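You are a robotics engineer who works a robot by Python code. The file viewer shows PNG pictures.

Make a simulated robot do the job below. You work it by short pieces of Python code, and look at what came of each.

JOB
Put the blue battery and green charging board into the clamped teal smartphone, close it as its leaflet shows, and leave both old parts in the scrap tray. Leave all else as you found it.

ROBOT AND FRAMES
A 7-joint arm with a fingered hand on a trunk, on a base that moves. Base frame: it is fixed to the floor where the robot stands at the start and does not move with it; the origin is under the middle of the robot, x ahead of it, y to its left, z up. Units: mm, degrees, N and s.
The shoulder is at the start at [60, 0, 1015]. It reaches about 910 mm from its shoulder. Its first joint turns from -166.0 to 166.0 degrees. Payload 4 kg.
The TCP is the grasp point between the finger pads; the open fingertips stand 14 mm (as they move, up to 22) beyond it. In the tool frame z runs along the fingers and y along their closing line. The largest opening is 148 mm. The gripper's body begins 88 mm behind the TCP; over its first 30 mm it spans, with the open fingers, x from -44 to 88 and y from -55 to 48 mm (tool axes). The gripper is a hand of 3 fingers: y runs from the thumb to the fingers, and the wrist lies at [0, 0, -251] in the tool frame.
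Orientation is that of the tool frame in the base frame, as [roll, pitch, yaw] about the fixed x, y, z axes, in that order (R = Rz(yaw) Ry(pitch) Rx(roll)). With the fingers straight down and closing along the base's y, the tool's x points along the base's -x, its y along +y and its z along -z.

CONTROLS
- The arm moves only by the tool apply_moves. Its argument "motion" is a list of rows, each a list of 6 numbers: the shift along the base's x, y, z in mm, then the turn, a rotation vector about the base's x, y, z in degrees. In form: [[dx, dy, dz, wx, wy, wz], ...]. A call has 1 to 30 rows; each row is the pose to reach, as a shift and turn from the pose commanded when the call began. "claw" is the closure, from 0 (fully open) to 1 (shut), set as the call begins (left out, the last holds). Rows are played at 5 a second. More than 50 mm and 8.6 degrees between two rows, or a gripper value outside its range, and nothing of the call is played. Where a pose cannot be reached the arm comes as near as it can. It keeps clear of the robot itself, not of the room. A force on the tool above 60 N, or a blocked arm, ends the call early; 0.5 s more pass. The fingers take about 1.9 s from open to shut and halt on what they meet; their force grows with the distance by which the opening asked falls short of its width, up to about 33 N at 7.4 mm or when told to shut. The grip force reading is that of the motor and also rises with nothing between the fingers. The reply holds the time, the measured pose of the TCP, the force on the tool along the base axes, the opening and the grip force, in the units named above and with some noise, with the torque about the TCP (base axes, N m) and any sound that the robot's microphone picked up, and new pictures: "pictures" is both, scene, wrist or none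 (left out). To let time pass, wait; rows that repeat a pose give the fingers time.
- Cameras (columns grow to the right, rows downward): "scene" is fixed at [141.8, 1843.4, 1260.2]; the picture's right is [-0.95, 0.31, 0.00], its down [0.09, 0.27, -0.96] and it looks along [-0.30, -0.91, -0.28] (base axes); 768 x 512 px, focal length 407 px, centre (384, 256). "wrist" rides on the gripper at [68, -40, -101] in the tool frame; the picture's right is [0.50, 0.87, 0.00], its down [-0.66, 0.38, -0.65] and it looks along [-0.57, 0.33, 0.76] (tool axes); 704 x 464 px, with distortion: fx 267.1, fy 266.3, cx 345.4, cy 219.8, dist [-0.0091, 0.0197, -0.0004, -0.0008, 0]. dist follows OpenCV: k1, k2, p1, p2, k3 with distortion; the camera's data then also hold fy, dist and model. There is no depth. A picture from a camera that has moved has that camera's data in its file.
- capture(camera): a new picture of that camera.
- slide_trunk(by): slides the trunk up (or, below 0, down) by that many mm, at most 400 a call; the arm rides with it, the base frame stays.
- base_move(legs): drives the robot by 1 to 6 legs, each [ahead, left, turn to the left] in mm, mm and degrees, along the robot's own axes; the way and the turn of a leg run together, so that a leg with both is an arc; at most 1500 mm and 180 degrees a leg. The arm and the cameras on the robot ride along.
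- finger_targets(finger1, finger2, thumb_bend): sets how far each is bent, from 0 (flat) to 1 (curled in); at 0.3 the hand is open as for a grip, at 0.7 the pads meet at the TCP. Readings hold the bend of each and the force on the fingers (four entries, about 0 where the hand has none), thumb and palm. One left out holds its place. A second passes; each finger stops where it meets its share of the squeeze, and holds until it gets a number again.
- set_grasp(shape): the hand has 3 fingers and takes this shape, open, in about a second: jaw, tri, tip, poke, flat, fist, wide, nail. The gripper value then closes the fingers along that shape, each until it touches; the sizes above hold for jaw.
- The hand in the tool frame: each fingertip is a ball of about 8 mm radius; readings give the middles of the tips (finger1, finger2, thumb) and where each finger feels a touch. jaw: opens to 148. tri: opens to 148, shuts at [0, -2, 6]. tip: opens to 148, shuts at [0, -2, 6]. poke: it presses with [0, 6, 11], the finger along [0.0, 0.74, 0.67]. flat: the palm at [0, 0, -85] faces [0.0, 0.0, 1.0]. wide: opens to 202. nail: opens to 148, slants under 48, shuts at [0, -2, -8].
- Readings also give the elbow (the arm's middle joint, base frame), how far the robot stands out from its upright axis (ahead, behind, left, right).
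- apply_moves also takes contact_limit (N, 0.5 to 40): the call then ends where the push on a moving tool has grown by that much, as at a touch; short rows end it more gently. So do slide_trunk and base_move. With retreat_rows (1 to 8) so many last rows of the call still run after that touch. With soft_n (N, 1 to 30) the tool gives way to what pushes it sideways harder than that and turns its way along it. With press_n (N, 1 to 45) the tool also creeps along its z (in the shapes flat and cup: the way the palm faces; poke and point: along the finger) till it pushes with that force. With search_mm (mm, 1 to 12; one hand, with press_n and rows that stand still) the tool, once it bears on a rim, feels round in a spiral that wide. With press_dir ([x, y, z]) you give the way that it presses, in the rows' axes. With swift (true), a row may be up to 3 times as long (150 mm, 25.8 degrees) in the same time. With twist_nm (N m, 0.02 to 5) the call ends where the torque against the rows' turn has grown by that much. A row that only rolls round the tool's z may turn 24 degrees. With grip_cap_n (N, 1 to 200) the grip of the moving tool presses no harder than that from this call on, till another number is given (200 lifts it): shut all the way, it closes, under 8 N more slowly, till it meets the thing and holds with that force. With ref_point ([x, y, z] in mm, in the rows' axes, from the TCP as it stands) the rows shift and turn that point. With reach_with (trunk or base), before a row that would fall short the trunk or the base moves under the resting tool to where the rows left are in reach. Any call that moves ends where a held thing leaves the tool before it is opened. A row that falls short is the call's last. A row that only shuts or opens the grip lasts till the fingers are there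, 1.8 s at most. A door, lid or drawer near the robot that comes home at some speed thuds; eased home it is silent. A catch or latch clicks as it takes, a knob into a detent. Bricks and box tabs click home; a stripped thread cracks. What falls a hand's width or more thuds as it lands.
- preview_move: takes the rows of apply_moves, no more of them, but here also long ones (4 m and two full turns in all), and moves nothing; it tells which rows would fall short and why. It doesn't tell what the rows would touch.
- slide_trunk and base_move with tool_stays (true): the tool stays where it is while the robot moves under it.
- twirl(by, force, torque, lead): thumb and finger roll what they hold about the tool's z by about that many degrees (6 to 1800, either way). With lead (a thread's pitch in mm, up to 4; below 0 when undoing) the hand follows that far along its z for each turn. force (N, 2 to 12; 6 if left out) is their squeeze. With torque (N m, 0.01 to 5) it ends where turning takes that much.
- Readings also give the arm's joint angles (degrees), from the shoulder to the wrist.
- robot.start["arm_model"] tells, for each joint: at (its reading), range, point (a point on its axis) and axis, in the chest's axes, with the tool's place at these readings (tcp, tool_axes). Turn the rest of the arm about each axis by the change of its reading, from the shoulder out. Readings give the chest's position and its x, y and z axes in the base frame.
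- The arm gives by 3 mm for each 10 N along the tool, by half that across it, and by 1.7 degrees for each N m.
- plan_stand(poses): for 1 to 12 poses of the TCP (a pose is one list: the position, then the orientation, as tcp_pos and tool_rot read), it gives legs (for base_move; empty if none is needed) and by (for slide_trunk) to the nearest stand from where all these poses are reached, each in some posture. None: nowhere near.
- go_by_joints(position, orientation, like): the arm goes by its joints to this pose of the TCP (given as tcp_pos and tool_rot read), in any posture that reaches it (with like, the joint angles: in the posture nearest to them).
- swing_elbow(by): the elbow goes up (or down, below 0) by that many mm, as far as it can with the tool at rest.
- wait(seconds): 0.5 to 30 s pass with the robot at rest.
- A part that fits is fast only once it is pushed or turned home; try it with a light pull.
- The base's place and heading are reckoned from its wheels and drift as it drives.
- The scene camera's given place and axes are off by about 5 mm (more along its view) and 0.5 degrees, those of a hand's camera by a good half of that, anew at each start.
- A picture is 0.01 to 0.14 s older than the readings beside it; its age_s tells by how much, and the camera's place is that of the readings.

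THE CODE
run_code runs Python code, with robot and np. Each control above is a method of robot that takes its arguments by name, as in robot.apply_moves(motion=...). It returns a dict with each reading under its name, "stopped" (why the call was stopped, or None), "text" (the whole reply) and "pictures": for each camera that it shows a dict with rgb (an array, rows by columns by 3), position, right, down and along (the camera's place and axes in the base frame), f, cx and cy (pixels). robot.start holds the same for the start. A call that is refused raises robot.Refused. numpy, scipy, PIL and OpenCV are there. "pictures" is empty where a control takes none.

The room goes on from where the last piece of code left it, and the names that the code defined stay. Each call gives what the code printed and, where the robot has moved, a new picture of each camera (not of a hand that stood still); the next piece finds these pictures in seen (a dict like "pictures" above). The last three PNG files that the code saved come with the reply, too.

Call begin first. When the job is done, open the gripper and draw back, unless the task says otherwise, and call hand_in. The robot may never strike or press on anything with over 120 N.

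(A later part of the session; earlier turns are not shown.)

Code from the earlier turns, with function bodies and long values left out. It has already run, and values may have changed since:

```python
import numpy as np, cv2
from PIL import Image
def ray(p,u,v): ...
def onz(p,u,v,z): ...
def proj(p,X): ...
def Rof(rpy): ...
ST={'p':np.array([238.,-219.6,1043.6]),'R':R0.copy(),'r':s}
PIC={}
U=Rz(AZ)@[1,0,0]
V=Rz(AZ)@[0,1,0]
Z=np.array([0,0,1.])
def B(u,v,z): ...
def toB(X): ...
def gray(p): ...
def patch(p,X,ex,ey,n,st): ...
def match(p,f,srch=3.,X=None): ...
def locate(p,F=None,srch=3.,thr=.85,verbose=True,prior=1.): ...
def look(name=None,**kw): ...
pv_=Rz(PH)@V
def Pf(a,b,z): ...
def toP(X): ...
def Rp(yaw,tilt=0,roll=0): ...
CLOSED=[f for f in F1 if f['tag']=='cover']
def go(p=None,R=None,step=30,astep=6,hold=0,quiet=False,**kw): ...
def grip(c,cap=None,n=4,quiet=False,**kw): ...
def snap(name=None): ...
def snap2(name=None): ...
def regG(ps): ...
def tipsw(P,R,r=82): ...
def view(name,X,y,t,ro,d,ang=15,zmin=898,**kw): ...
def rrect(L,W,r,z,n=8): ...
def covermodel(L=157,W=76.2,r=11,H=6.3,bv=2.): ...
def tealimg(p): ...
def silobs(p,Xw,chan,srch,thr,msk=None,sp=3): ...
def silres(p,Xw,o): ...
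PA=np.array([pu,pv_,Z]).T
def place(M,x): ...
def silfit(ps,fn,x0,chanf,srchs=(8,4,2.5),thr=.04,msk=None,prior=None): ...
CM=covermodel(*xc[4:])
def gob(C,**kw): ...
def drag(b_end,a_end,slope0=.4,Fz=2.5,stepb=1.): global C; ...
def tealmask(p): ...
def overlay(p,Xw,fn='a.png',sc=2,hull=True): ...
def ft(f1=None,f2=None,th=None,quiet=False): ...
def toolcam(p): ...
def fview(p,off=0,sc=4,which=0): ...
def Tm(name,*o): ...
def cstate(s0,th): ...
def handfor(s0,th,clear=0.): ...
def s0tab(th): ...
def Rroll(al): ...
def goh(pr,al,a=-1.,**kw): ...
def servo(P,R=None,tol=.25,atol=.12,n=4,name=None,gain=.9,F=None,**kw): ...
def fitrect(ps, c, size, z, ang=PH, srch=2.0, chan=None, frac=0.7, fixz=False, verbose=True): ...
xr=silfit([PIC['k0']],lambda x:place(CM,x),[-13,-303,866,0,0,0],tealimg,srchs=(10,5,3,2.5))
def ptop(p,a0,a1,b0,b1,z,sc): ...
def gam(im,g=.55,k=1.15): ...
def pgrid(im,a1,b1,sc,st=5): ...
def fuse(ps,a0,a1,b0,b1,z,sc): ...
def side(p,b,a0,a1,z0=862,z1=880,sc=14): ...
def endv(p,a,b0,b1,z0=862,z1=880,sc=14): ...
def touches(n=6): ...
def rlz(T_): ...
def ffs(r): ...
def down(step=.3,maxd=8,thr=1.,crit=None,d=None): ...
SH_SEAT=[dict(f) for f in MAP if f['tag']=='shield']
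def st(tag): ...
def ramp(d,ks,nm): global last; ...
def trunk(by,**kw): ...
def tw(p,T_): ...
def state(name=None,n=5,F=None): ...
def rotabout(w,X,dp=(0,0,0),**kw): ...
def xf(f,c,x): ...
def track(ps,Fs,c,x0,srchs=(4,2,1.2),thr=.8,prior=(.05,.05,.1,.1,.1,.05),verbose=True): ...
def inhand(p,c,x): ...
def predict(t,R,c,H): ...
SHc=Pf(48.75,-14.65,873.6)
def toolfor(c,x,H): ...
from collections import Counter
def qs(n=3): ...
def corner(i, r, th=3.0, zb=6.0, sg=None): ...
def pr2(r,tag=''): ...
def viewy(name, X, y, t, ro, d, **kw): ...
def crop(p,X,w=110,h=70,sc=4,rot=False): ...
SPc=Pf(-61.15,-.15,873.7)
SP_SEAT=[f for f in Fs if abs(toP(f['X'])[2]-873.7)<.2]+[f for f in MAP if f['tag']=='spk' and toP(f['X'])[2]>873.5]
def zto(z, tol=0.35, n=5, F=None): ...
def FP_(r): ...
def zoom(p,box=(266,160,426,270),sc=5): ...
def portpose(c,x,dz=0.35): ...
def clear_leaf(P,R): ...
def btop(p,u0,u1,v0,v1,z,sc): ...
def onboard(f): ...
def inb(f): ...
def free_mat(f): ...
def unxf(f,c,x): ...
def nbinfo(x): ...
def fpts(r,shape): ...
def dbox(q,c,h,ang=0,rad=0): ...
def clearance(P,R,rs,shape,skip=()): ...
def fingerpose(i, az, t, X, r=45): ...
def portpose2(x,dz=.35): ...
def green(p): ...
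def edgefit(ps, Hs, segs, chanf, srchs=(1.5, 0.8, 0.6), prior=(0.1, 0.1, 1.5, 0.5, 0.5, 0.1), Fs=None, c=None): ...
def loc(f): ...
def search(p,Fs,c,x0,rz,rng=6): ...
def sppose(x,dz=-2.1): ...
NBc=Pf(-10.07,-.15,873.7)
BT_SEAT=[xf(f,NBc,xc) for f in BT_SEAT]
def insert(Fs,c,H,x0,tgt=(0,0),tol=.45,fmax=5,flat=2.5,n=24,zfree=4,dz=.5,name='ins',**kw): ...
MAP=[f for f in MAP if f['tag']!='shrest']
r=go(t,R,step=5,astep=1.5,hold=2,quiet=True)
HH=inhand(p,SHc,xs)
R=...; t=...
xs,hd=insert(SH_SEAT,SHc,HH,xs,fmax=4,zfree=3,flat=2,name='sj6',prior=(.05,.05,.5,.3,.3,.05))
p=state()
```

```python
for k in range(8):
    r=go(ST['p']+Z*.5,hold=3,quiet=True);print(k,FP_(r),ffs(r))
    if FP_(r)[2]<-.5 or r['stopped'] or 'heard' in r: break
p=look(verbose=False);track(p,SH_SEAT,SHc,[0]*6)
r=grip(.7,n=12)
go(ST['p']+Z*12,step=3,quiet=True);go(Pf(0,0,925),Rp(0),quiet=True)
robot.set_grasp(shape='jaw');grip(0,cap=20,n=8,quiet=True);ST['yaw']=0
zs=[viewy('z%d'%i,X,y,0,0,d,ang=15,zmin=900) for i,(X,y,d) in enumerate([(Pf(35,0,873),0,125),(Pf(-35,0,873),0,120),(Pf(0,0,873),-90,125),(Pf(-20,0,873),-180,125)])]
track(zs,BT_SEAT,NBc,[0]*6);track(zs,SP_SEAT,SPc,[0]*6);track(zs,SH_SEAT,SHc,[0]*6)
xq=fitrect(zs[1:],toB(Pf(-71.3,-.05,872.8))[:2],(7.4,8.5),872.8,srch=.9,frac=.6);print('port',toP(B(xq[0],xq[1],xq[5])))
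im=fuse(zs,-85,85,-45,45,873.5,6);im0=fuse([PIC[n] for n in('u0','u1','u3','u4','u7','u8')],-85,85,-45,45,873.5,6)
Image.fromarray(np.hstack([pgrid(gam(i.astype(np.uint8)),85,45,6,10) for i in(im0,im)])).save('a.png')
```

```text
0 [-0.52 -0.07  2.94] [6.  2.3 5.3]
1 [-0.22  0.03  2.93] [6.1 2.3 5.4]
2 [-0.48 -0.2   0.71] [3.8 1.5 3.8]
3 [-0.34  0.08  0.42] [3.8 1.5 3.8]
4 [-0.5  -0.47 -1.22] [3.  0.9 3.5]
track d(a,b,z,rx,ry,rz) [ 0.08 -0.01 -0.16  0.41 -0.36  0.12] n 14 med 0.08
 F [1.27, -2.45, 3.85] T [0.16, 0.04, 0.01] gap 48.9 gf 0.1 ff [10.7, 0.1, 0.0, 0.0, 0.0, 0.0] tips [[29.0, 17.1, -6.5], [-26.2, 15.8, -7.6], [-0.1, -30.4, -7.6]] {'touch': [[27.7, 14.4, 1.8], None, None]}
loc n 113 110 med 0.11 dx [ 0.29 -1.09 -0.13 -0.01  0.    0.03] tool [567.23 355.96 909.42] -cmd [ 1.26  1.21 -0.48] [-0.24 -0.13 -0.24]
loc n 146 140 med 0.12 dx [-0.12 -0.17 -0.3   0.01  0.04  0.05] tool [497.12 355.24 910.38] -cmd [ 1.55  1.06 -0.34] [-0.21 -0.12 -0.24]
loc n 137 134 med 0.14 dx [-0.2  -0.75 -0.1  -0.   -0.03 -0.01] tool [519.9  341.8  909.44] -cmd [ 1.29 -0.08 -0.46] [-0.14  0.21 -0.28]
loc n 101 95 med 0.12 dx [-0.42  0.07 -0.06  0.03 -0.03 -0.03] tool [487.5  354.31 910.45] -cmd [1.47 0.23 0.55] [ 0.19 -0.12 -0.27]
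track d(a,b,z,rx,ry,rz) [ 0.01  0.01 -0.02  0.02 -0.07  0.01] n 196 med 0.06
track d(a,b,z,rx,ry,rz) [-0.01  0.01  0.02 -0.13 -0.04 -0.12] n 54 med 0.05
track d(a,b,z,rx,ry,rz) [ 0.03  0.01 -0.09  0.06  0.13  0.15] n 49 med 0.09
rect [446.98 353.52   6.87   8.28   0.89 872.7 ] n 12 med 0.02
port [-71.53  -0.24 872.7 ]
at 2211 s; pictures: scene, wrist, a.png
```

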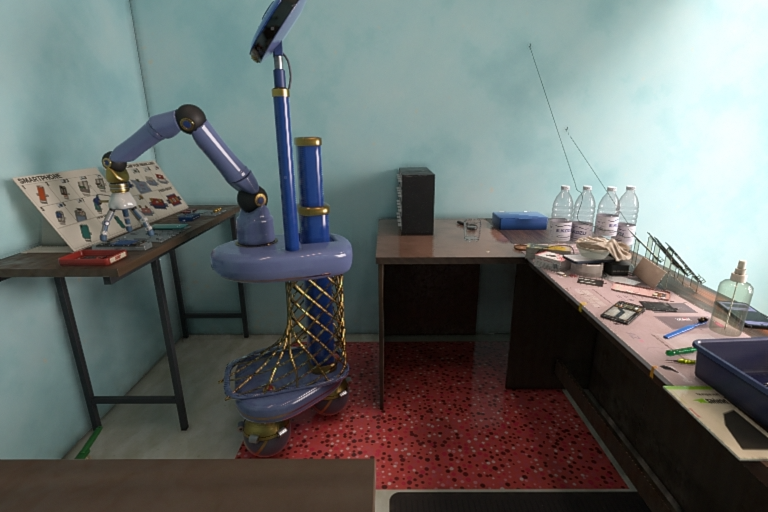

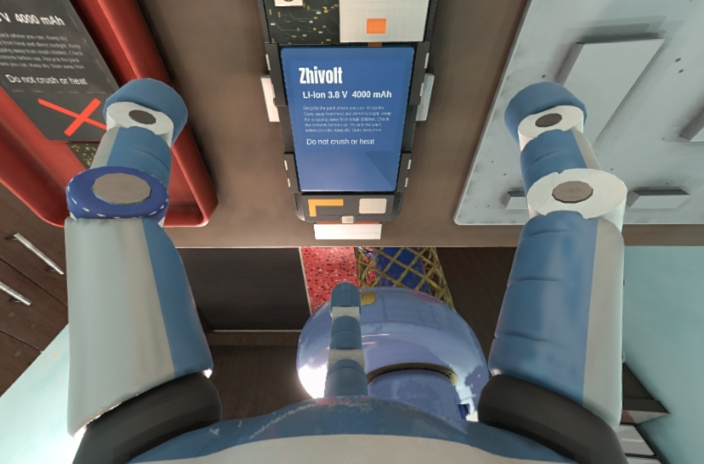

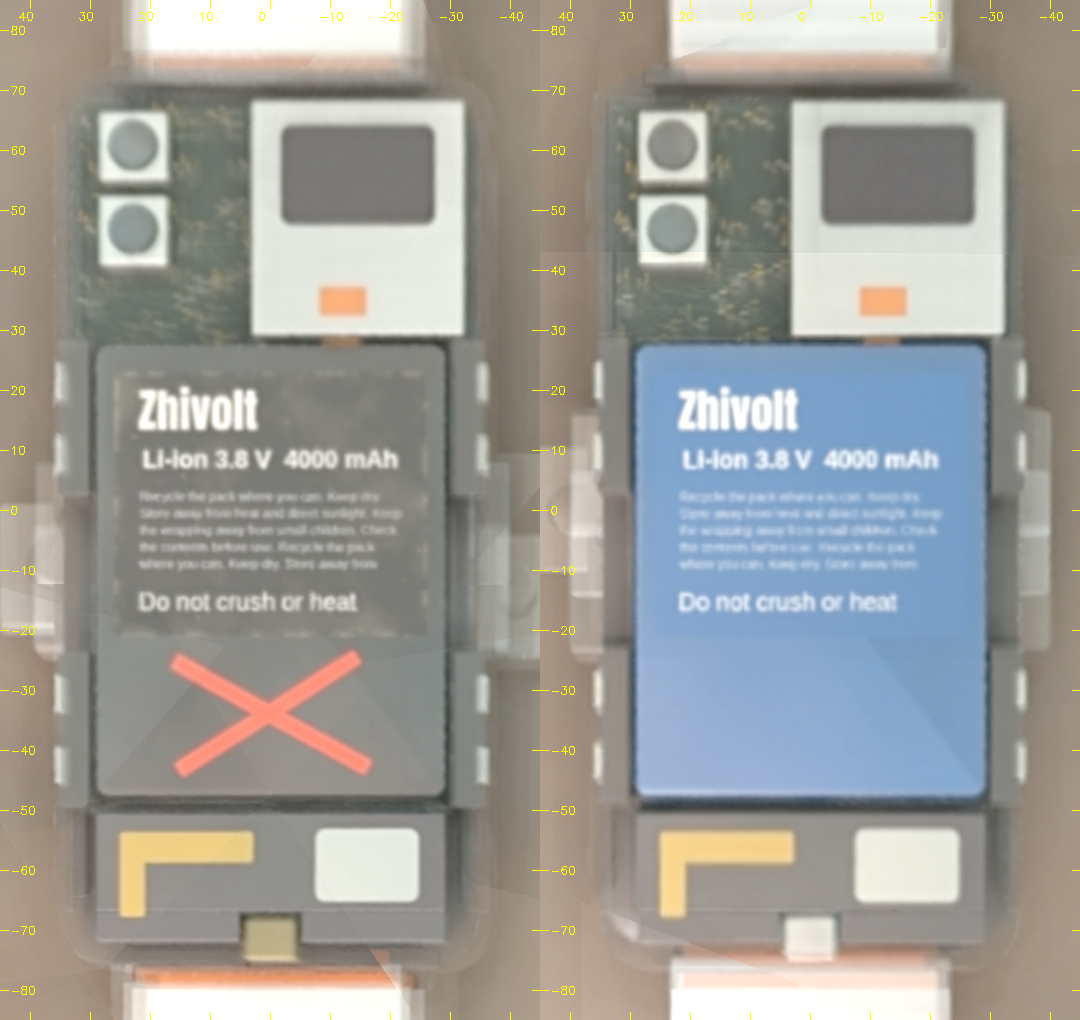

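```python
print(xr,len(CLOSED),np.array([toP(f['X']) for f in CLOSED]).round(1).tolist())
MAP+=[dict(f,tag='shield') for f in SH_SEAT]
go(ST['p']+Z*20,quiet=True)
for y in(-120,-60,0): go(Pf(-10,-100,930),Rp(y),quiet=True)
ST['yaw']=0
cv_=[viewy('cv%d'%i,B(uu,vv,865.8),y,0,0,d,ang=12,zmin=905) for i,(y,uu,vv,d) in enumerate([(0,505,50,135),(-90,509,50,135),(30,509,50,135)])]
```

```text
[  -9.71 -305.28  865.84    1.34    1.06   -0.62] 8 [[-51.5, -13.4, 875.3], [-48.3, 13.1, 875.3], [-50.0, -7.9, 875.3], [-49.4, -1.9, 875.3], [81.4, -22.7, 868.6], [-51.9, 8.1, 875.3], [42.2, 18.3, 875.2], [66.3, 18.7, 875.0]]
loc n 14 11 med 0.13 dx [ 0.18 -0.12  0.39  0.02 -0.03 -0.04] tool [501.12  50.58 915.58] -cmd [-0.34  0.47  0.39] [ 0.01 -0.02 -0.28]
loc n 0 0 med None dx [0. 0. 0. 0. 0. 0.] tool [509.95  53.56 915.24] -cmd [0.84 0.02 0.05] [ 0.14  0.02 -0.09]
loc n 29 25 med 0.14 dx [-0.38  0.24  0.6   0.07 -0.04  0.  ] tool [506.88  47.67 914.78] -cmd [ 1.   -0.66 -0.41] [-0.    0.02 -0.28]
at 2235 s; pictures: scene, wrist
```

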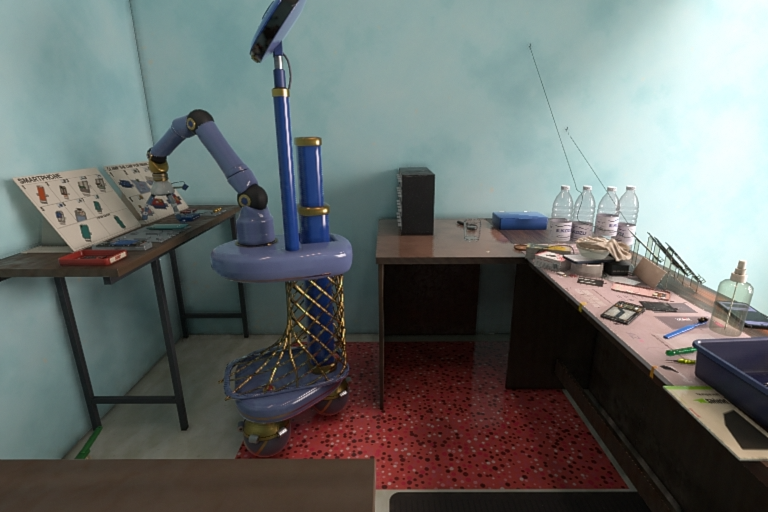

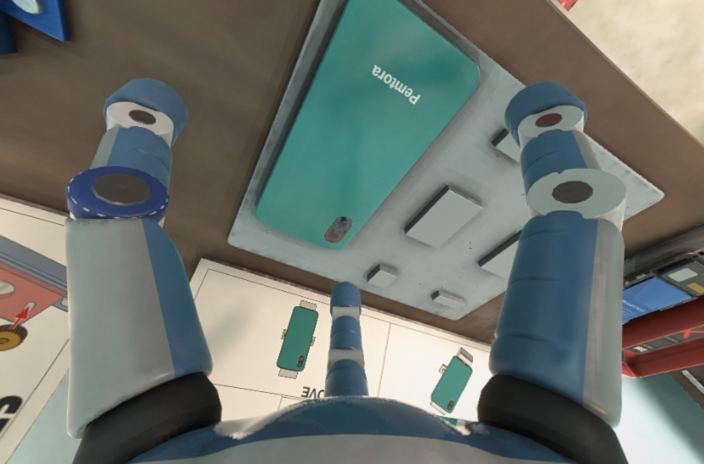

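```python
refs=[]
for f in CLOSED:
    if not any(f['ref'] is q for q in refs): refs.append(f['ref'])
nm=lambda q:[k for k,v in PIC.items() if v is q]
print([nm(q) for q in refs]);print(list(PIC.keys())[:60])
CVc=Pf(-.3,0,875.3)
LOGO=[f for f in CLOSED if -55<toP(f['X'])[0]<-45]
xs_=silfit(cv_,lambda x:place(CM,x),xr,tealimg,(6,3,2))
x0=np.r_[xs_[:3]-[-.3,0,876.6],xs_[3:]]
xl=track(cv_,LOGO,CVc,x0,prior=(.05,.05,.3,2,2,.1))
overlay(cv_[2],place(CM,xs_))
```

```text
[['p3']]
['l0', 'l1', 'l2', 'l3', 'l4', 'l5', 't0', 't1', 'c0', 'c1', 'c2', 'c3', 'c4', 'c5', 'c6', 'c7', 'c8', 'c9', 'c10', 'c11', 'n0', 'n20', 'n30', 'n40', 'n50', 'n60', 'n70', 'n80', 'n90', 'n100', 'p0', 'p1', 'p5', 'p3', 'p4', 'p2', 'z0', 'z1', 'g0', 'g1', 'g2', 'g3', 'g4', 'q0', 'q1', 'q2', 'q3', 'q4', 's0', 's1', 's2', 's3', 's4', 's5', 's6', 's7', 's8', 'd0', 'd1', 'd2']
sil [ -11.74 -305.3   865.97    1.64   -0.03   -0.16] n [170, 176, 163] med 0.18
track d(a,b,z,rx,ry,rz) [ -11.23 -304.69  -10.05   -0.22   -0.     -0.25] n 15 med 0.09
at 2235 s; pictures: a.png
```

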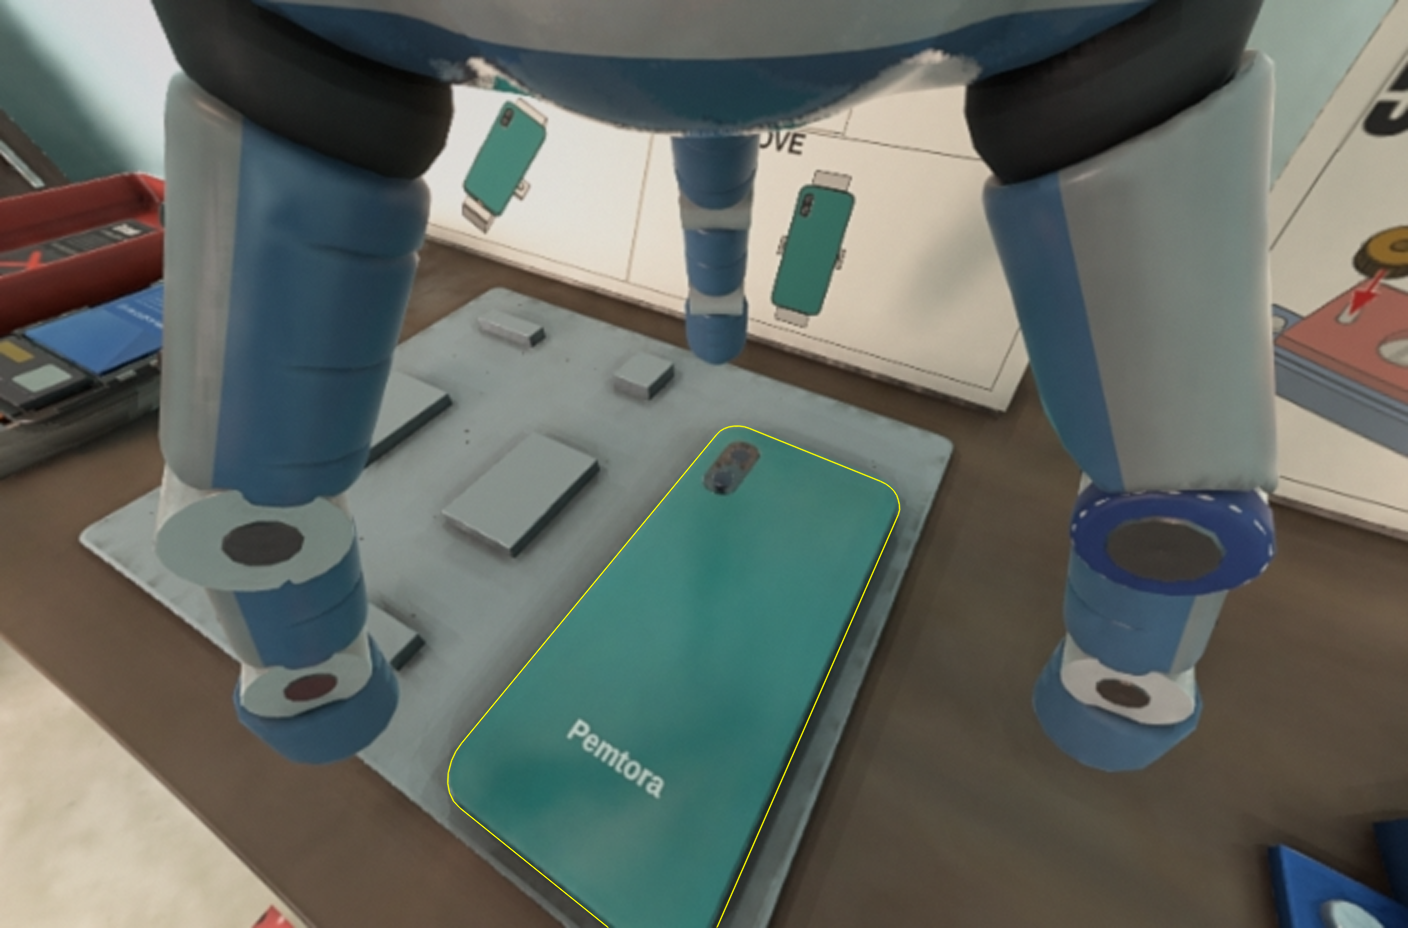

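```python
xcv=np.array([-11.3,-304.8,-10.05,0,0,-.2])
Rb=PA@Rof(xcv[3:])@PA.T
T0=CVc+PA@xcv[:3]+Rb@(pv_*15.3);T0[2]=869.0;R=Rb@Rp(30)
grip(.17,n=5,quiet=True)
print(clearance(T0,R,[70]*3,'jaw',skip=('shield','spk','batt')))
go(T0+Z*25,R,quiet=True);go(T0+Z*8,R,hold=2,quiet=True)
servo(T0+Z*3,R,tol=.5,atol=.25,n=3)
r=down(.5,6,.5)
p=state('cw0');track(p,LOGO,CVc,xcv,prior=(.05,.05,.3,2,2,.1))
```

```text
[(np.float64(4.1), 'cover'), (np.float64(3.6), 'cover'), (np.float64(9.3), 'cover')]
servo 2 err [-0.47 -0.07  0.24] [ 0.01 -0.1   0.08] nin 16
tool [ -12.64 -288.16  867.57] rot [ 0.13  0.05 -0.32] nin 15 F(f1,f2,th | a,b,z) [ 1.7   0.06  0.04  0.55 -0.14  1.75] gap 122.8
   f1 tip rlz [69.53  0.04  5.8 ] tipP [ -72.62 -252.98  861.07] touchP [ -77.74 -251.67  852.95]
   f2 tip rlz [68.79 -0.35  5.6 ] tipP [  46.98 -253.8   861.48] touchP [nan nan nan]
   th tip rlz [68.4  0.1  6.1] tipP [ -13.14 -356.54  860.55] touchP [nan nan nan]
track d(a,b,z,rx,ry,rz) [ -11.29 -304.13  -10.06   -0.02    0.01   -0.24] n 5 med 0.02
at 2252 s; pictures: scene, wrist
```

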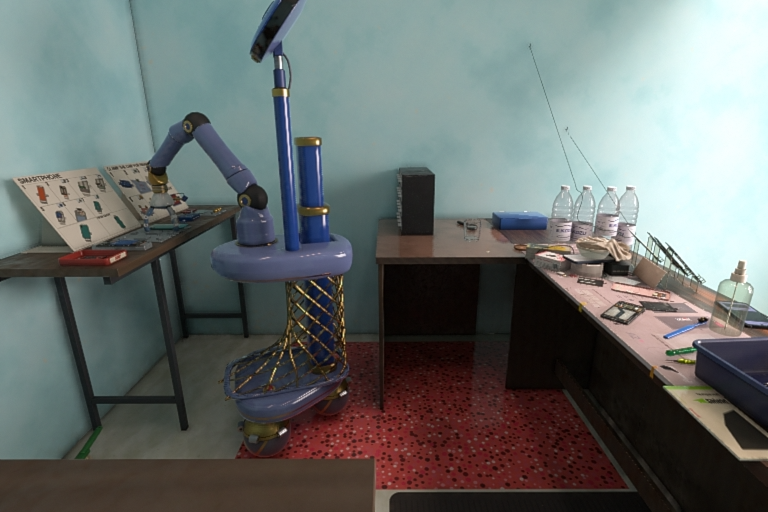

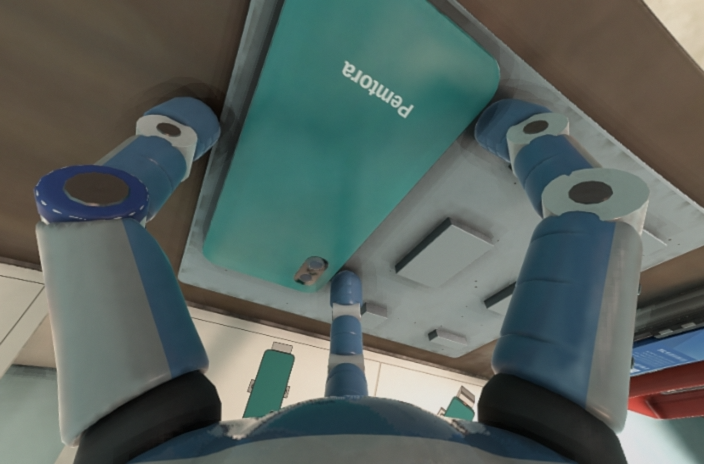

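```python
go(ST['p']+Z*1.3,hold=2,quiet=True);p=zto(868.4,tol=.4,n=3)
r=grip(1,cap=5,n=16)
p=state('cw1');xcv=track(p,LOGO,CVc,xcv,prior=(.05,.05,3,5,5,.1));HC=inhand(p,CVc,xcv);print(HC[0])
for k in range(4):
    r=go(ST['p']+Z*1.5,step=.7,hold=3,quiet=True);p=look('cw2',verbose=False);x0=predict(p['t'],p['R'],CVc,HC);x=track(p,LOGO,CVc,x0,prior=(.05,.05,1,5,5,.1),verbose=False);print(k,FP_(r),ffs(r),x-x0)
    if r['stopped'] or ffs(r).min()<.5: break
p=state('cw3')
```

```text
zto 0 [ -11.63 -288.55  868.23] [0.1 0.  0. ]
 F [-0.04, 0.07, 0.68] T [0.04, 0.05, -0.03] gap 91.2 gf 5.3 ff [5.8, 3.3, 0.1, 0.0, 7.8, 0.0] tips [[42.0, 25.8, 6.4], [-45.2, 26.7, 6.3], [-0.4, -61.1, 5.3]] {'touch': [[42.2, 20.8, 8.1], [-44.4, 21.1, 5.6], [-0.4, -55.2, 3.6]]}
tool [ -11.73 -288.43  868.55] rot [ 0.14 -0.06 -0.3 ] nin 13 F(f1,f2,th | a,b,z) [5.8  3.36 7.76 0.25 0.41 1.35] gap 91.2
   f1 tip rlz [49.27  1.34  6.4 ] tipP [ -53.55 -262.37  861.37] touchP [ -54.37 -267.16  859.71]
   f2 tip rlz [52.49 -0.52  6.3 ] tipP [  33.65 -261.97  861.8 ] touchP [  33.58 -267.47  861.78]
   th tip rlz [61.1 -0.4  5.3] tipP [ -11.66 -349.51  862.35] touchP [ -12.15 -343.49  863.67]
track d(a,b,z,rx,ry,rz) [ -10.17 -305.79  -10.1    -0.01   -0.01   -0.16] n 5 med 0.01
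[ -1.34 -17.36   3.29]
0 [ 0.26 -0.3  -0.31] [4.6 3.4 7.9] [-0.04 -0.09 -0.1  -0.01 -0.    0.12]
1 [0.11 0.05 0.16] [4.7 3.3 7.9] [-0.04 -0.09 -0.11 -0.01 -0.    0.12]
2 [-0.12  0.31  0.  ] [4.5 3.3 7.9] [-0.03 -0.1  -0.11 -0.01 -0.    0.12]
3 [-0.16 -0.   -0.32] [4.5 3.4 7.9] [-0.03 -0.1  -0.1  -0.01 -0.    0.12]
tool [ -12.14 -288.16  874.16] rot [ 0.05 -0.12 -0.23] nin 15 F(f1,f2,th | a,b,z) [ 4.6   3.26  7.86 -0.   -0.12 -0.4 ] gap 91.2
   f1 tip rlz [49.27  1.34  6.4 ] tipP [ -53.99 -262.16  866.9 ] touchP [ -53.88 -267.76  867.17]
   f2 tip rlz [52.49 -0.52  6.3 ] tipP [  33.21 -261.66  867.43] touchP [  33.2  -267.4   867.52]
   th tip rlz [61.1 -0.4  5.3] tipP [ -11.99 -349.25  868.05] touchP [ -12.35 -343.05  869.08]
at 2270 s; pictures: scene, wrist
```

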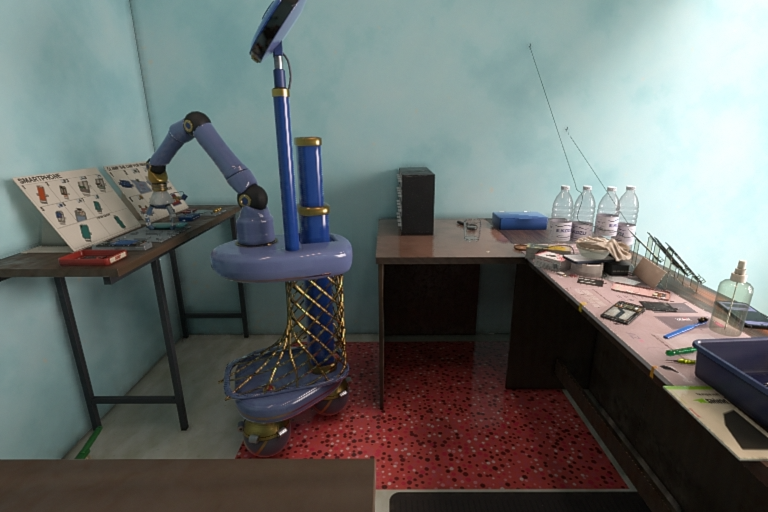

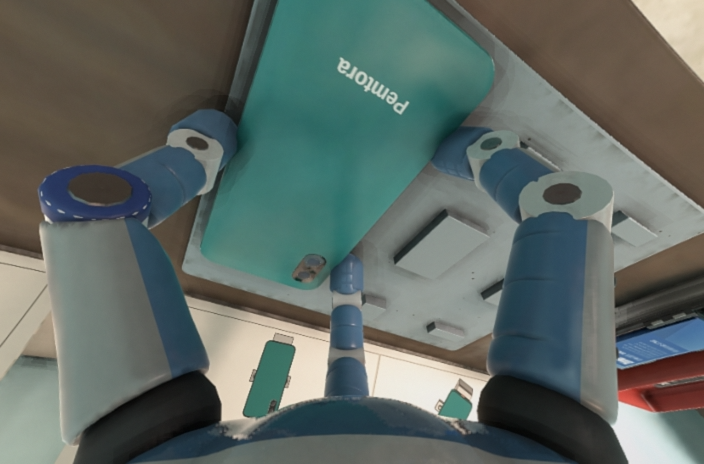

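```python
HC=inhand(PIC['cw3'],CVc,track(PIC['cw3'],LOGO,CVc,predict(PIC['cw3']['t'],PIC['cw3']['R'],CVc,HC),prior=(.05,.05,1,5,5,.1)))
go(ST['p']+Z*22,step=3,quiet=True)
t,R=toolfor(CVc,[0,0,17,0,0,0],HC);print(toP(t))
r=go(t,R,step=7,astep=1,hold=2,quiet=True);print(ffs(r),FP_(r))
p=look('cx0');x0=predict(p['t'],p['R'],CVc,HC);print(x0);x=track(p,LOGO,CVc,x0,prior=(.05,.05,1,5,5,.1))
for n in ['p0','p1','p2','p3','p4','p5','g0','g1','g2','g3','g4','q0','q1','q2','q3','q4']:
    q=PIC[n]
    if 't' in q: print(n,toP(q['t']),(q['along']@PA).round(2),q.get('nin'),q['r']['finger_gap'])
```

```text
track d(a,b,z,rx,ry,rz) [ -10.59 -305.62   -4.57   -0.1    -0.08    0.04] n 5 med 0.02
[ -1.53  17.45 895.76]
[4.7 3.3 7.9] [-0.23 -0.03 -0.38]
loc n 0 0 med None dx [0. 0. 0. 0. 0. 0.] tool [517.33 372.57 896.49] -cmd [0.5  0.78 0.73] [-0.1  -0.07  0.05]
[ 0.53  0.77 17.76 -0.1  -0.07  0.05]
track d(a,b,z,rx,ry,rz) [ 0.63  0.72 17.71 -0.11 -0.07  0.11] n 5 med 0.02
g0 [ -0.12  16.07 879.4 ] [ 0.57  0.33 -0.76] 16 133.4
g1 [  0.04  16.43 879.08] [ 0.57  0.33 -0.76] 12 91.5
g2 [  0.2   18.07 876.88] [ 0.57  0.33 -0.75] 7 79.5
g3 [ -0.44  15.56 887.21] [ 0.57  0.33 -0.76] 21 79.3
g4 [ -0.36  15.63 893.83] [ 0.57  0.33 -0.76] 29 3.1
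q0 [-27.04  31.98 947.02] [ 0.66 -0.   -0.75] 37 148.1
q1 [-56.66  32.37 937.89] [ 0.89  0.   -0.45] 35 148.1
q2 [ 16.11  21.43 934.22] [ 0.48 -0.   -0.88] 33 148.1
q3 [-14.41  23.21 936.91] [ 0.36  0.63 -0.68] 3 148.1
q4 [-15.85  29.66 935.23] [ 0.47 -0.56 -0.68] 84 148.1
at 2283 s; pictures: scene, wrist
```

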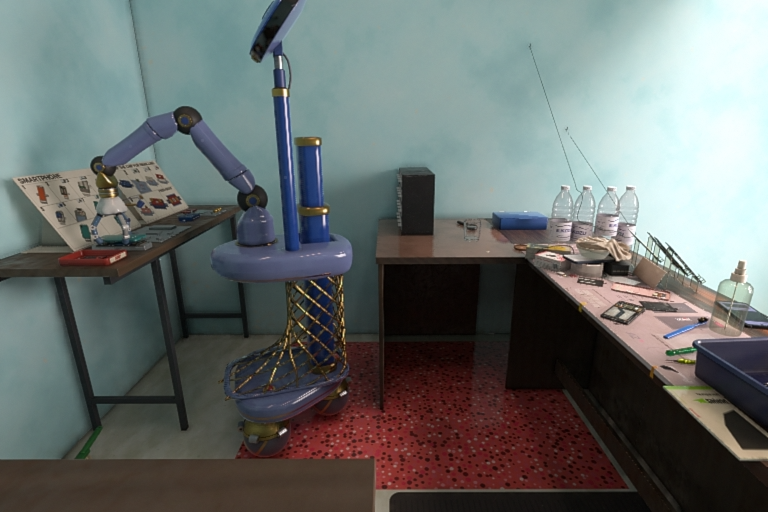

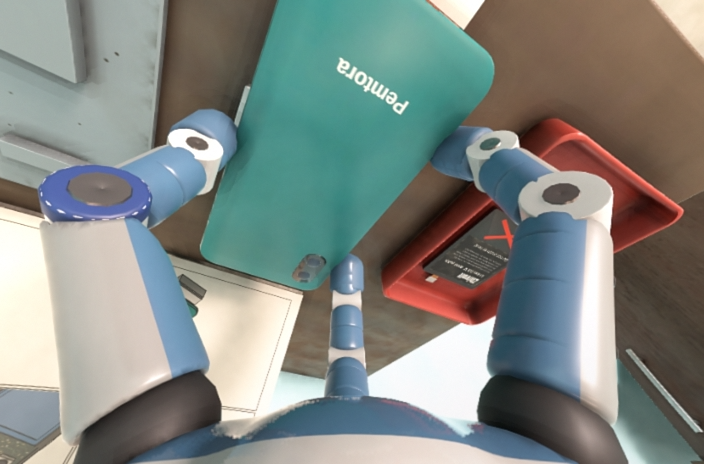

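```python
r=go(ST['p']-Z*10.5,step=2.5,hold=2,quiet=True);print(FP_(r),ffs(r))
p=look('cx1');g0=PIC['g0']
Image.fromarray(np.vstack([g0['rgb'],p['rgb']])).save('a.png')
for q in (g0,p):
    print(Counter(f['tag'] for f in MAP if (lambda m:m and m[1]>.85)(match(q,f,3.))))
print(track(g0,LOGO,CVc,[0]*6,prior=(.05,.05,1,5,5,.1)))
lf=[f for f in MAP if f['tag']=='leaf'][0];print(toB(lf['X']),lf['ex'],lf['ey'],lf['st'])
```

```text
[ 0.65 -0.46 -0.72] [4.7 3.4 8.1]
loc n 0 0 med None dx [0. 0. 0. 0. 0. 0.] tool [518.01 372.21 885.48] -cmd [1.19 0.42 0.22] [-0.1  -0.15  0.05]
Counter({'mat': 5, 'jaw': 2, 'main': 2})
Counter({'jaw': 1, 'mat': 1})
track d(a,b,z,rx,ry,rz) [ 0.02 -0.04 -0.1  -0.01 -0.   -0.06] n 5 med 0.02
[ 0.02 -0.04 -0.1  -0.01 -0.   -0.06]
[669.51 304.53 871.47] [-0.33 -0.95 -0.  ] [-0.47  0.16 -0.87] 1.0
at 2285 s; pictures: scene, wrist, a.png
```

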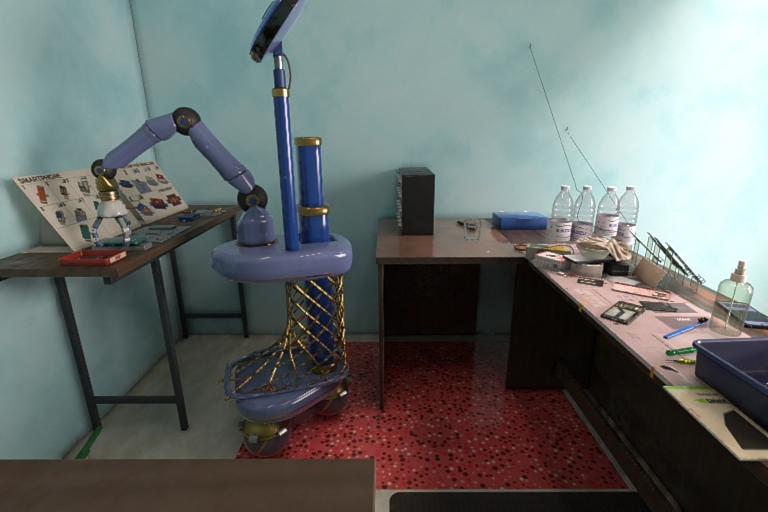

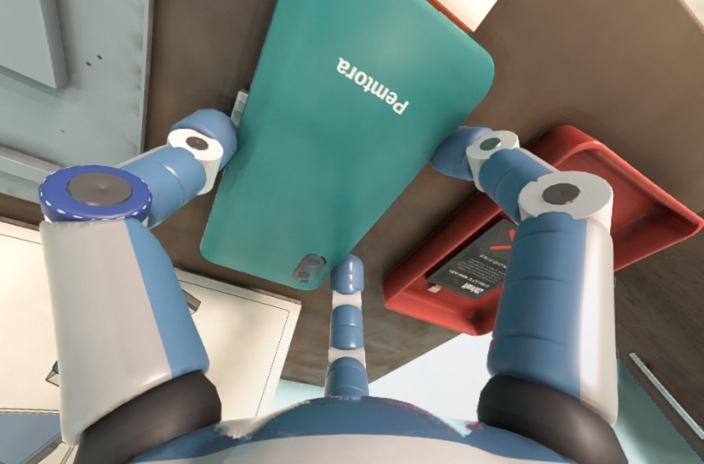

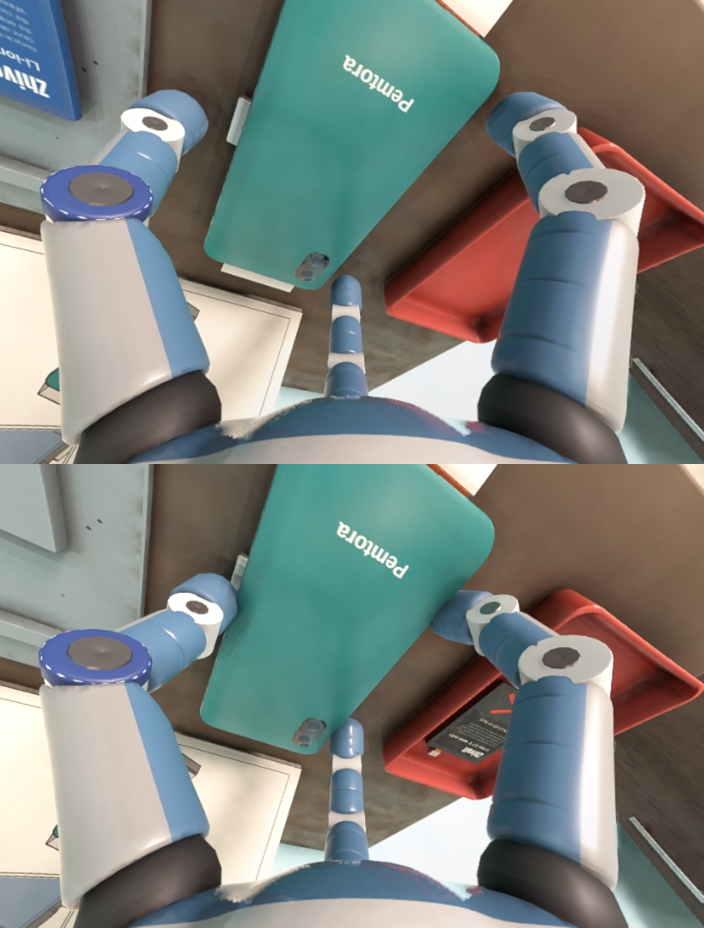

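```python
def mkfeat(p,u,v,O,ex,ey,st,n,tag):
    nn=np.cross(ey,ex);o,r_=ray(p,u,v);X=o+r_*((O-o)@nn)/(r_@nn)
    T_=patch(p,X,ex,ey,n,st)
    return None if T_ is None else dict(X=X,ex=ex,ey=ey,n=nn,st=st,T=T_,ref=p,uv=np.array([u,v],float),tag=tag)
FG=[mkfeat(g0,u,v,B(500,200,852.6),-V,-U,.6,n,'g') for u,v,n in((88,72,11),(97,63,11),(91,69,21),(62,139,11),(62,139,17))]
FG+=[mkfeat(g0,u,v,lf['X'],lf['ex'],lf['ey'],1.,n,'g') for u,v,n in((300,311,17),(294,315,13),(290,320,25),(45,390,13),(50,377,11))]
FG=[f for f in FG if f]
for q in (g0,PIC['g1'],p):
    print([None if m is None else (round(m[1],2),((m[2]-f['X'])@PA).round(1).tolist()) for f in FG for m in [match(q,f,3.)]])
FL=FG+[f for f in MAP if f['tag']=='jaw']
for q in (PIC['g1'],PIC['cx0'],p):
    locate(q,F=FL,thr=.8);print(track(q,LOGO,CVc,predict(q['t'],q['R'],CVc,HC) if q is not PIC['g1'] else [0]*6,prior=(.05,.05,1,5,5,.1)))
```

```text
[(1.0, [-0.0, 0.0, 0.0]), (1.0, [0.0, -0.0, 0.0]), (1.0, [0.0, 0.0, 0.0]), (1.0, [0.0, 0.0, 0.0]), (1.0, [-0.0, 0.0, 0.0]), (1.0, [0.0, -0.0, 0.0]), (1.0, [-0.0, -0.3, -0.0]), (1.0, [-0.0, 0.0, -0.0]), (1.0, [-0.0, -0.0, -0.0]), (1.0, [-0.0, -0.0, -0.1])]
[(1.0, [-0.0, -0.0, 0.0]), (1.0, [0.0, 0.0, 0.0]), (1.0, [0.0, 0.0, 0.0]), (0.99, [0.0, 0.0, 0.0]), (0.98, [0.0, 0.0, 0.0]), (1.0, [0.0, -0.0, 0.0]), (0.99, [0.0, -0.4, 0.0]), (0.99, [-0.0, -0.1, -0.0]), (0.94, [-0.0, -0.0, -0.0]), (0.94, [-0.2, 0.1, -0.3])]
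[None, (0.6, [-0.0, 0.2, 0.0]), None, (0.81, [0.0, 0.1, 0.0]), (0.63, [0.0, 0.1, 0.0]), (0.99, [-0.0, 0.1, -0.1]), (0.97, [-0.1, -0.3, -0.1]), (0.98, [-0.1, 0.0, -0.1]), (0.84, [0.0, -0.0, 0.0]), (0.76, [0.2, -0.1, 0.3])]
loc n 12 11 med 0.06 dx [-0.32  0.32  0.03 -0.01 -0.01  0.01] tool [518.31 370.77 879.02] -cmd [-0.06  1.02  1.02] [-0.17 -0.08 -0.14]
track d(a,b,z,rx,ry,rz) [-0.05 -0.05 -0.28 -0.01 -0.01 -0.06] n 5 med 0.02
[-0.05 -0.05 -0.28 -0.01 -0.01 -0.06]
loc n 4 4 med 0.25 dx [-0.03 -0.33  0.02 -0.02  0.   -0.02] tool [517.43 372.19 896.49] -cmd [0.6  0.4  0.73] [-0.12 -0.07  0.03]
track d(a,b,z,rx,ry,rz) [ 0.72  0.34 17.72 -0.12 -0.07  0.09] n 5 med 0.02
[ 0.72  0.34 17.72 -0.12 -0.07  0.09]
loc n 5 5 med 0.14 dx [-0.08 -0.07  0.11  0.01  0.01  0.01] tool [517.93 372.14 885.58] -cmd [1.11 0.35 0.33] [-0.1  -0.14  0.05]
track d(a,b,z,rx,ry,rz) [ 1.24  0.29  6.8  -0.1  -0.14  0.12] n 5 med 0.02
[ 1.24  0.29  6.8  -0.1  -0.14  0.12]
at 2285 s; pictures: none, as the robot has not moved
```

```python
def dot(q,uv,w=3):
    g=gray(q).astype(float);u,v=np.round(uv).astype(int);s=cv2.GaussianBlur(g,(0,0),.8)[v-w:v+w+1,u-w:u+w+1]
    y,x=np.unravel_index(s.argmin(),s.shape);u+=x-w;v+=y-w
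    s=g[v-w:v+w+1,u-w:u+w+1];gy,gx=np.mgrid[-w:w+1,-w:w+1];m=np.maximum(abs(gx),abs(gy))==w
    A=np.c_[gx[m],gy[m],np.ones(m.sum())];c_=np.linalg.lstsq(A,s[m],rcond=None)[0];d=np.clip(c_[0]*gx+c_[1]*gy+c_[2]-s,0,None);d=np.clip(d-.3*d.max(),0,None)
    return np.array([u+(d*gx).sum()/d.sum(),v+(d*gy).sum()/d.sum()])
FD=[]
for uv in((88,72),(97,63),(62,139)):
    a=dot(g0,uv);X=onz(g0,*a,852.6);X=X if abs(X[2]-852.6)<.01 and np.linalg.norm(X-g0['t'])<400 else B(*X)
    pr=proj(p,X)[0];b_=dot(p,pr);print(a.round(2),pr.round(2),b_.round(2))
    f=mkfeat(p,*b_,B(500,200,852.6),-V,-U,.6,11,'g');f['X']=X;FD.append(f)
FL=FD+[FG[i] for i in(5,7,8)]+[f for f in MAP if f['tag']=='jaw']
locate(p,F=FL,thr=.8);x=track(p,LOGO,CVc,predict(p['t'],p['R'],CVc,HC),prior=(.05,.05,1,5,5,.1))
s0=silfit([g0],lambda x:place(CM,x),[-.3,0,876.6,0,0,0],tealimg,(4,2.5,2),prior=(.01,.01,3,6,6,.01))
s1=silfit([p],lambda x:place(CM,x),np.array([-.3,0,876.6,0,0,0])+x,tealimg,(4,2.5,2),prior=(.01,.01,3,6,6,.01))
print(s1-s0,x)
```

```text
[84.23 69.62] [88.8  64.11] [88.08 63.5 ]
[94.99 62.35] [99.24 57.01] [99.21 56.76]
[ 57.07 137.58] [ 62.16 130.83] [ 62.06 130.76]
loc n 6 5 med 0.13 dx [ 0.04 -0.13  0.04  0.01  0.01  0.01] tool [518.05 372.13 885.5 ] -cmd [1.23 0.34 0.24] [-0.1  -0.13  0.06]
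track d(a,b,z,rx,ry,rz) [ 1.36  0.27  6.71 -0.1  -0.13  0.12] n 5 med 0.02
sil [ -0.62   0.08 876.02  -0.    -0.11  -0.07] n [227] med 0.15
sil [  0.45   0.39 883.3   -1.08  -0.82   0.03] n [211] med 0.18
[ 1.07  0.31  7.28 -1.08 -0.7   0.1 ] [ 1.36  0.27  6.71 -0.1  -0.13  0.12]
at 2285 s; pictures: none, as the robot has not moved
```

```python
MAPALL=MAP;MAP=FL
HC=inhand(p,CVc,np.array([1.25,.28,6.8,-.3,-.25,.11]))
pr_=(.05,.05,1,5,5,.1)
t,R=toolfor(CVc,[0,0,5,0,0,0],HC)
p=servo(t,R,tol=.35,atol=.25,n=6,name='cx2');xcv=track(p,LOGO,CVc,predict(p['t'],p['R'],CVc,HC),prior=pr_)
xcv,hd=insert(LOGO,CVc,HC,xcv,fmax=1.5,zfree=4.2,flat=2,name='cx3',prior=pr_)
```

```text
servo 0 err [-1.2  -0.33 -1.75] [ 0.3   0.27 -0.09] nin 4
track d(a,b,z,rx,ry,rz) [ 1.35  0.27  6.92 -0.3  -0.27  0.07] n 5 med 0.01
0 [ 0.02 -0.11 -0.17] [4.6 3.3 8. ] [ 0.45  0.57  6.85 -0.34 -0.18  0.01]
1 [ 0.01  0.05 -0.22] [4.7 3.4 8. ] [-0.38 -0.39  6.21 -0.32 -0.2   0.02]
2 [ 0.29 -0.02 -0.23] [4.7 3.3 8. ] [-0.28 -0.33  5.9  -0.31 -0.2   0.02]
3 [-0.02 -0.08 -0.32] [4.8 3.2 8. ] [-0.13 -0.28  5.15 -0.31 -0.21  0.09]
4 [ 0.03  0.06 -0.33] [4.7 3.3 8. ] [-0.02 -0.24  4.85 -0.3  -0.21  0.08]
5 [ 0.25  0.11 -0.02] [4.7 3.3 8.1] [ 0.01 -0.07  3.55 -0.33 -0.2   0.07]
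6 [-0.18 -0.   -0.23] [4.7 3.4 8. ] [ 0.13 -0.    3.24 -0.33 -0.2   0.06]
7 [ 0.1   0.1  -0.51] [4.6 3.4 7.9] [-0.72  0.1   2.92 -0.34 -0.18  0.04]
8 [-0.22  0.09 -0.53] [4.7 3.3 7.9] [ 0.29  0.16  2.65 -0.31 -0.2   0.04]
9 [ 0.11 -0.17 -0.47] [4.7 3.3 8. ] [ 0.3   0.17  2.64 -0.31 -0.2   0.05]
10 [-0.21 -0.11 -0.07] [4.7 3.2 8. ] [ 0.44  0.34  2.09 -0.32 -0.18  0.03]
11 [0.06 0.12 0.07] [4.7 3.2 8.1] [ 0.57 -0.09  0.94 -0.34 -0.27  0.04]
12 [-0.04  0.18 -0.24] [4.7 3.2 8. ] [-0.28 -0.14  0.67 -0.28 -0.24  0.08]
13 [ 0.03  0.06 -0.33] [4.7 3.2 8. ] [-0.29 -0.14  0.68 -0.29 -0.25  0.07]
14 [-0.02  0.18 -0.09] [4.7 3.4 7.9] [-0.26  0.03  0.03 -0.33 -0.28  0.07]
15 [ 0.08 -0.21  0.44] [4.5 3.2 8. ] [-0.18  0.17 -0.18 -0.31 -0.23  0.06]
16 [-0.25 -0.21  0.59] [4.6 3.4 8.1] [-0.17  0.17 -0.18 -0.31 -0.23  0.07]
17 [ 0.17 -0.21  2.23] [4.6 3.3 8.1] [-0.16  0.03 -0.35 -0.24 -0.23  0.  ]
at 2311 s; pictures: scene, wrist
```

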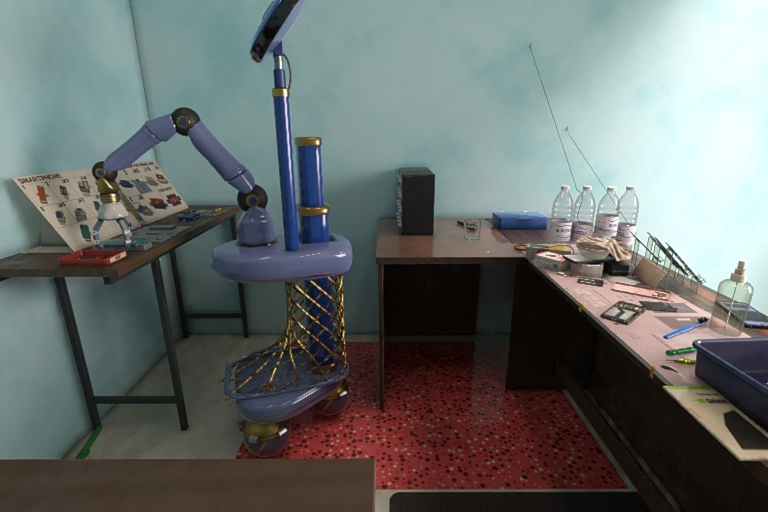

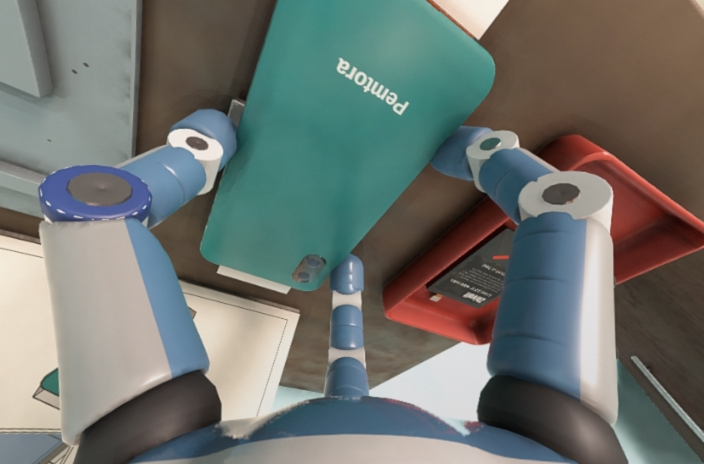

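```python
xcv,hd=insert(LOGO,CVc,HC,xcv,tol=.8,fmax=7,zfree=4.2,flat=3,n=8,name='cx4',prior=pr_)
```

```text
0 [-0.76 -0.23  2.93] [4.6 3.6 8. ] [ 0.4   0.17 -0.38 -0.3  -0.25  0.11]
1 [0.18 0.92 3.28] [4.9 3.5 7.8] [-0.29 -0.48 -0.4  -0.28 -0.25  0.02]
2 [ 0.43 -0.27  3.59] [4.9 3.4 8.1] [-0.26 -0.41 -0.39 -0.3  -0.25 -0.  ]
3 [ 0.12 -0.04  5.08] [4.8 3.3 8. ] [-0.29 -0.38 -0.32 -0.33 -0.25  0.  ]
HEARD snap
4 [-0.11  0.45  6.08] [4.7 3.5 7.9] [-0.03 -0.19  0.1  -0.32 -0.21  0.06]
at 2318 s; pictures: scene, wrist
```

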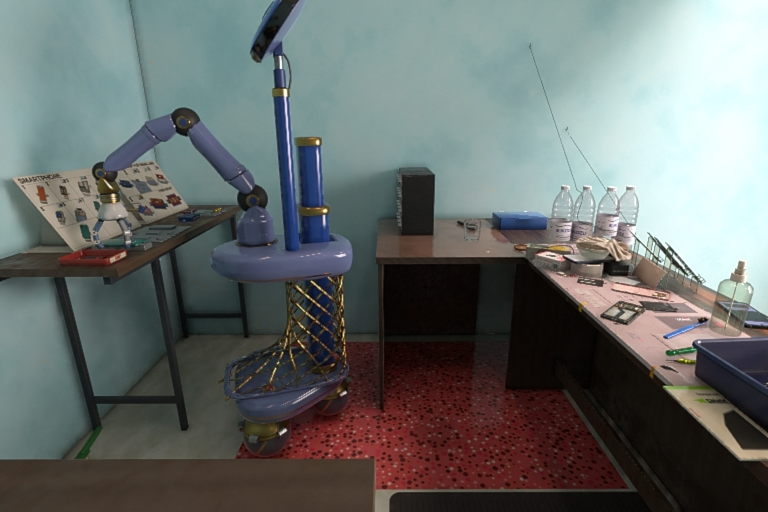

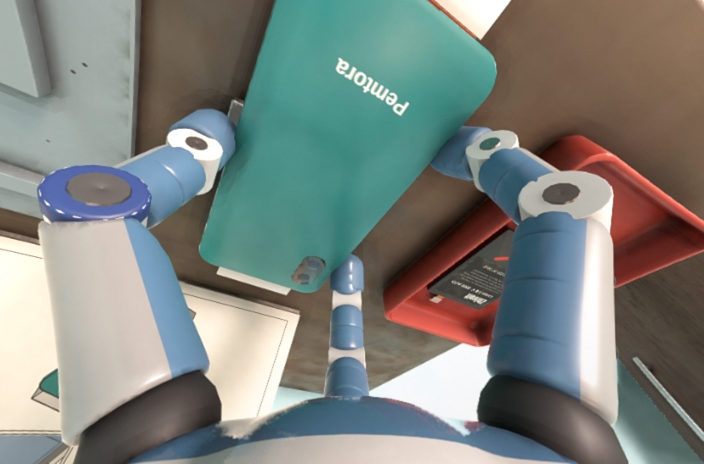

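```python
for k in range(12):
    r=go(ST['p']+Z*.5,hold=3,quiet=True);print(k,FP_(r),ffs(r))
    if FP_(r)[2]<-1.5 or r['stopped'] or 'heard' in r: break
p=look('cx5',verbose=False);track(p,LOGO,CVc,[0]*6,prior=pr_)
r=grip(.17,n=14)
p=look('cx6',verbose=False);track(p,LOGO,CVc,[0]*6,prior=pr_)
go(ST['p']+Z*15,step=4,quiet=True);go(ST['p']+Z*30,quiet=True)
grip(0,cap=20,n=5,quiet=True)
MAP=[f for f in MAPALL if f['tag'] in('mat','leaf','jaw')]+FD
ST['yaw']=30
fz=[viewy('fz%d'%i,X,y,t_,0,d,ang=an,zmin=905) for i,(X,y,t_,d,an) in enumerate([(Pf(-10,0,875),0,0,140,12),(Pf(0,0,875),-90,0,140,12),(Pf(0,0,872),-90,-30,150,3),(Pf(0,0,872),60,-25,150,3)])]
track(fz,LOGO,CVc,[0]*6,prior=pr_)
for q in fz: track(q,LOGO,CVc,[0]*6,prior=pr_)
Image.fromarray(np.vstack([np.hstack([fz[0]['rgb'][::-1,::-1],fz[1]['rgb'][::-1,::-1]]),np.hstack([fz[2]['rgb'][::-1,::-1],fz[3]['rgb'][::-1,::-1]])])).save('a.png')
```

```text
0 [0.09 0.16 6.27] [4.8 3.4 7.9]
1 [0.32 1.67 4.2 ] [5.2 3.8 7.5]
2 [0.19 2.01 4.01] [5.3 3.9 7.4]
3 [0.15 0.41 1.74] [4.9 3.6 7.9]
4 [-0.03  0.3   1.2 ] [4.8 3.4 8.1]
5 [-0.44  0.25 -1.04] [4.7 3.3 8.3]
6 [-0.31 -0.38 -1.36] [4.6 3.2 8.2]
7 [-0.61 -0.49 -1.91] [4.6 3.3 8.3]
track d(a,b,z,rx,ry,rz) [ 0.   -0.06 -0.05 -0.   -0.    0.07] n 5 med 0.01
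 F [0.01, 0.05, -0.32] T [-0.01, 0.02, -0.02] gap 121.9 gf 0.1 ff [0.0, 0.0, 0.0, 0.0, 0.0, 0.0] tips [[60.0, 35.8, 5.6], [-60.0, 35.5, 7.0], [-1.2, -69.5, 5.5]] {}
track d(a,b,z,rx,ry,rz) [-0.02 -0.11 -0.12 -0.01 -0.    0.12] n 5 med 0.01
loc n 28 26 med 0.1 dx [-0.3  -0.6  -0.26  0.03  0.03 -0.03] tool [512.35 353.95 913.28] -cmd [ 1.21 -0.43  0.13] [-0.01  0.15 -0.19]
loc n 19 16 med 0.17 dx [ 0.28 -0.33 -0.04 -0.02 -0.01 -0.  ] tool [520.17 351.83 912.61] -cmd [ 1.56  0.12 -0.54] [-0.09  0.04  0.  ]
loc n 16 16 med 0.1 dx [ 0.34  0.1   0.14 -0.02 -0.02  0.03] tool [520.13 495.6  931.26] -cmd [1.5  0.51 1.06] [-0.19 -0.17 -0.09]
loc n 18 17 med 0.11 dx [ 0.06  0.05  0.19 -0.01 -0.04  0.04] tool [464.57 260.73 928.33] -cmd [-0.15 -0.72  0.39] [ 0.09 -0.09 -0.01]
track d(a,b,z,rx,ry,rz) [-0.04 -0.07  0.12 -0.02  0.    0.09] n 15 med 0.11
track d(a,b,z,rx,ry,rz) [ 0.   -0.01 -0.08 -0.   -0.    0.1 ] n 5 med 0.01
track d(a,b,z,rx,ry,rz) [ 0.06 -0.42 -0.1   0.01 -0.   -0.05] n 5 med 0.02
track: none
track d(a,b,z,rx,ry,rz) [-0.02  0.34 -0.18 -0.03 -0.   -0.02] n 5 med 0.03
at 2354 s; pictures: scene, wrist, a.png
```

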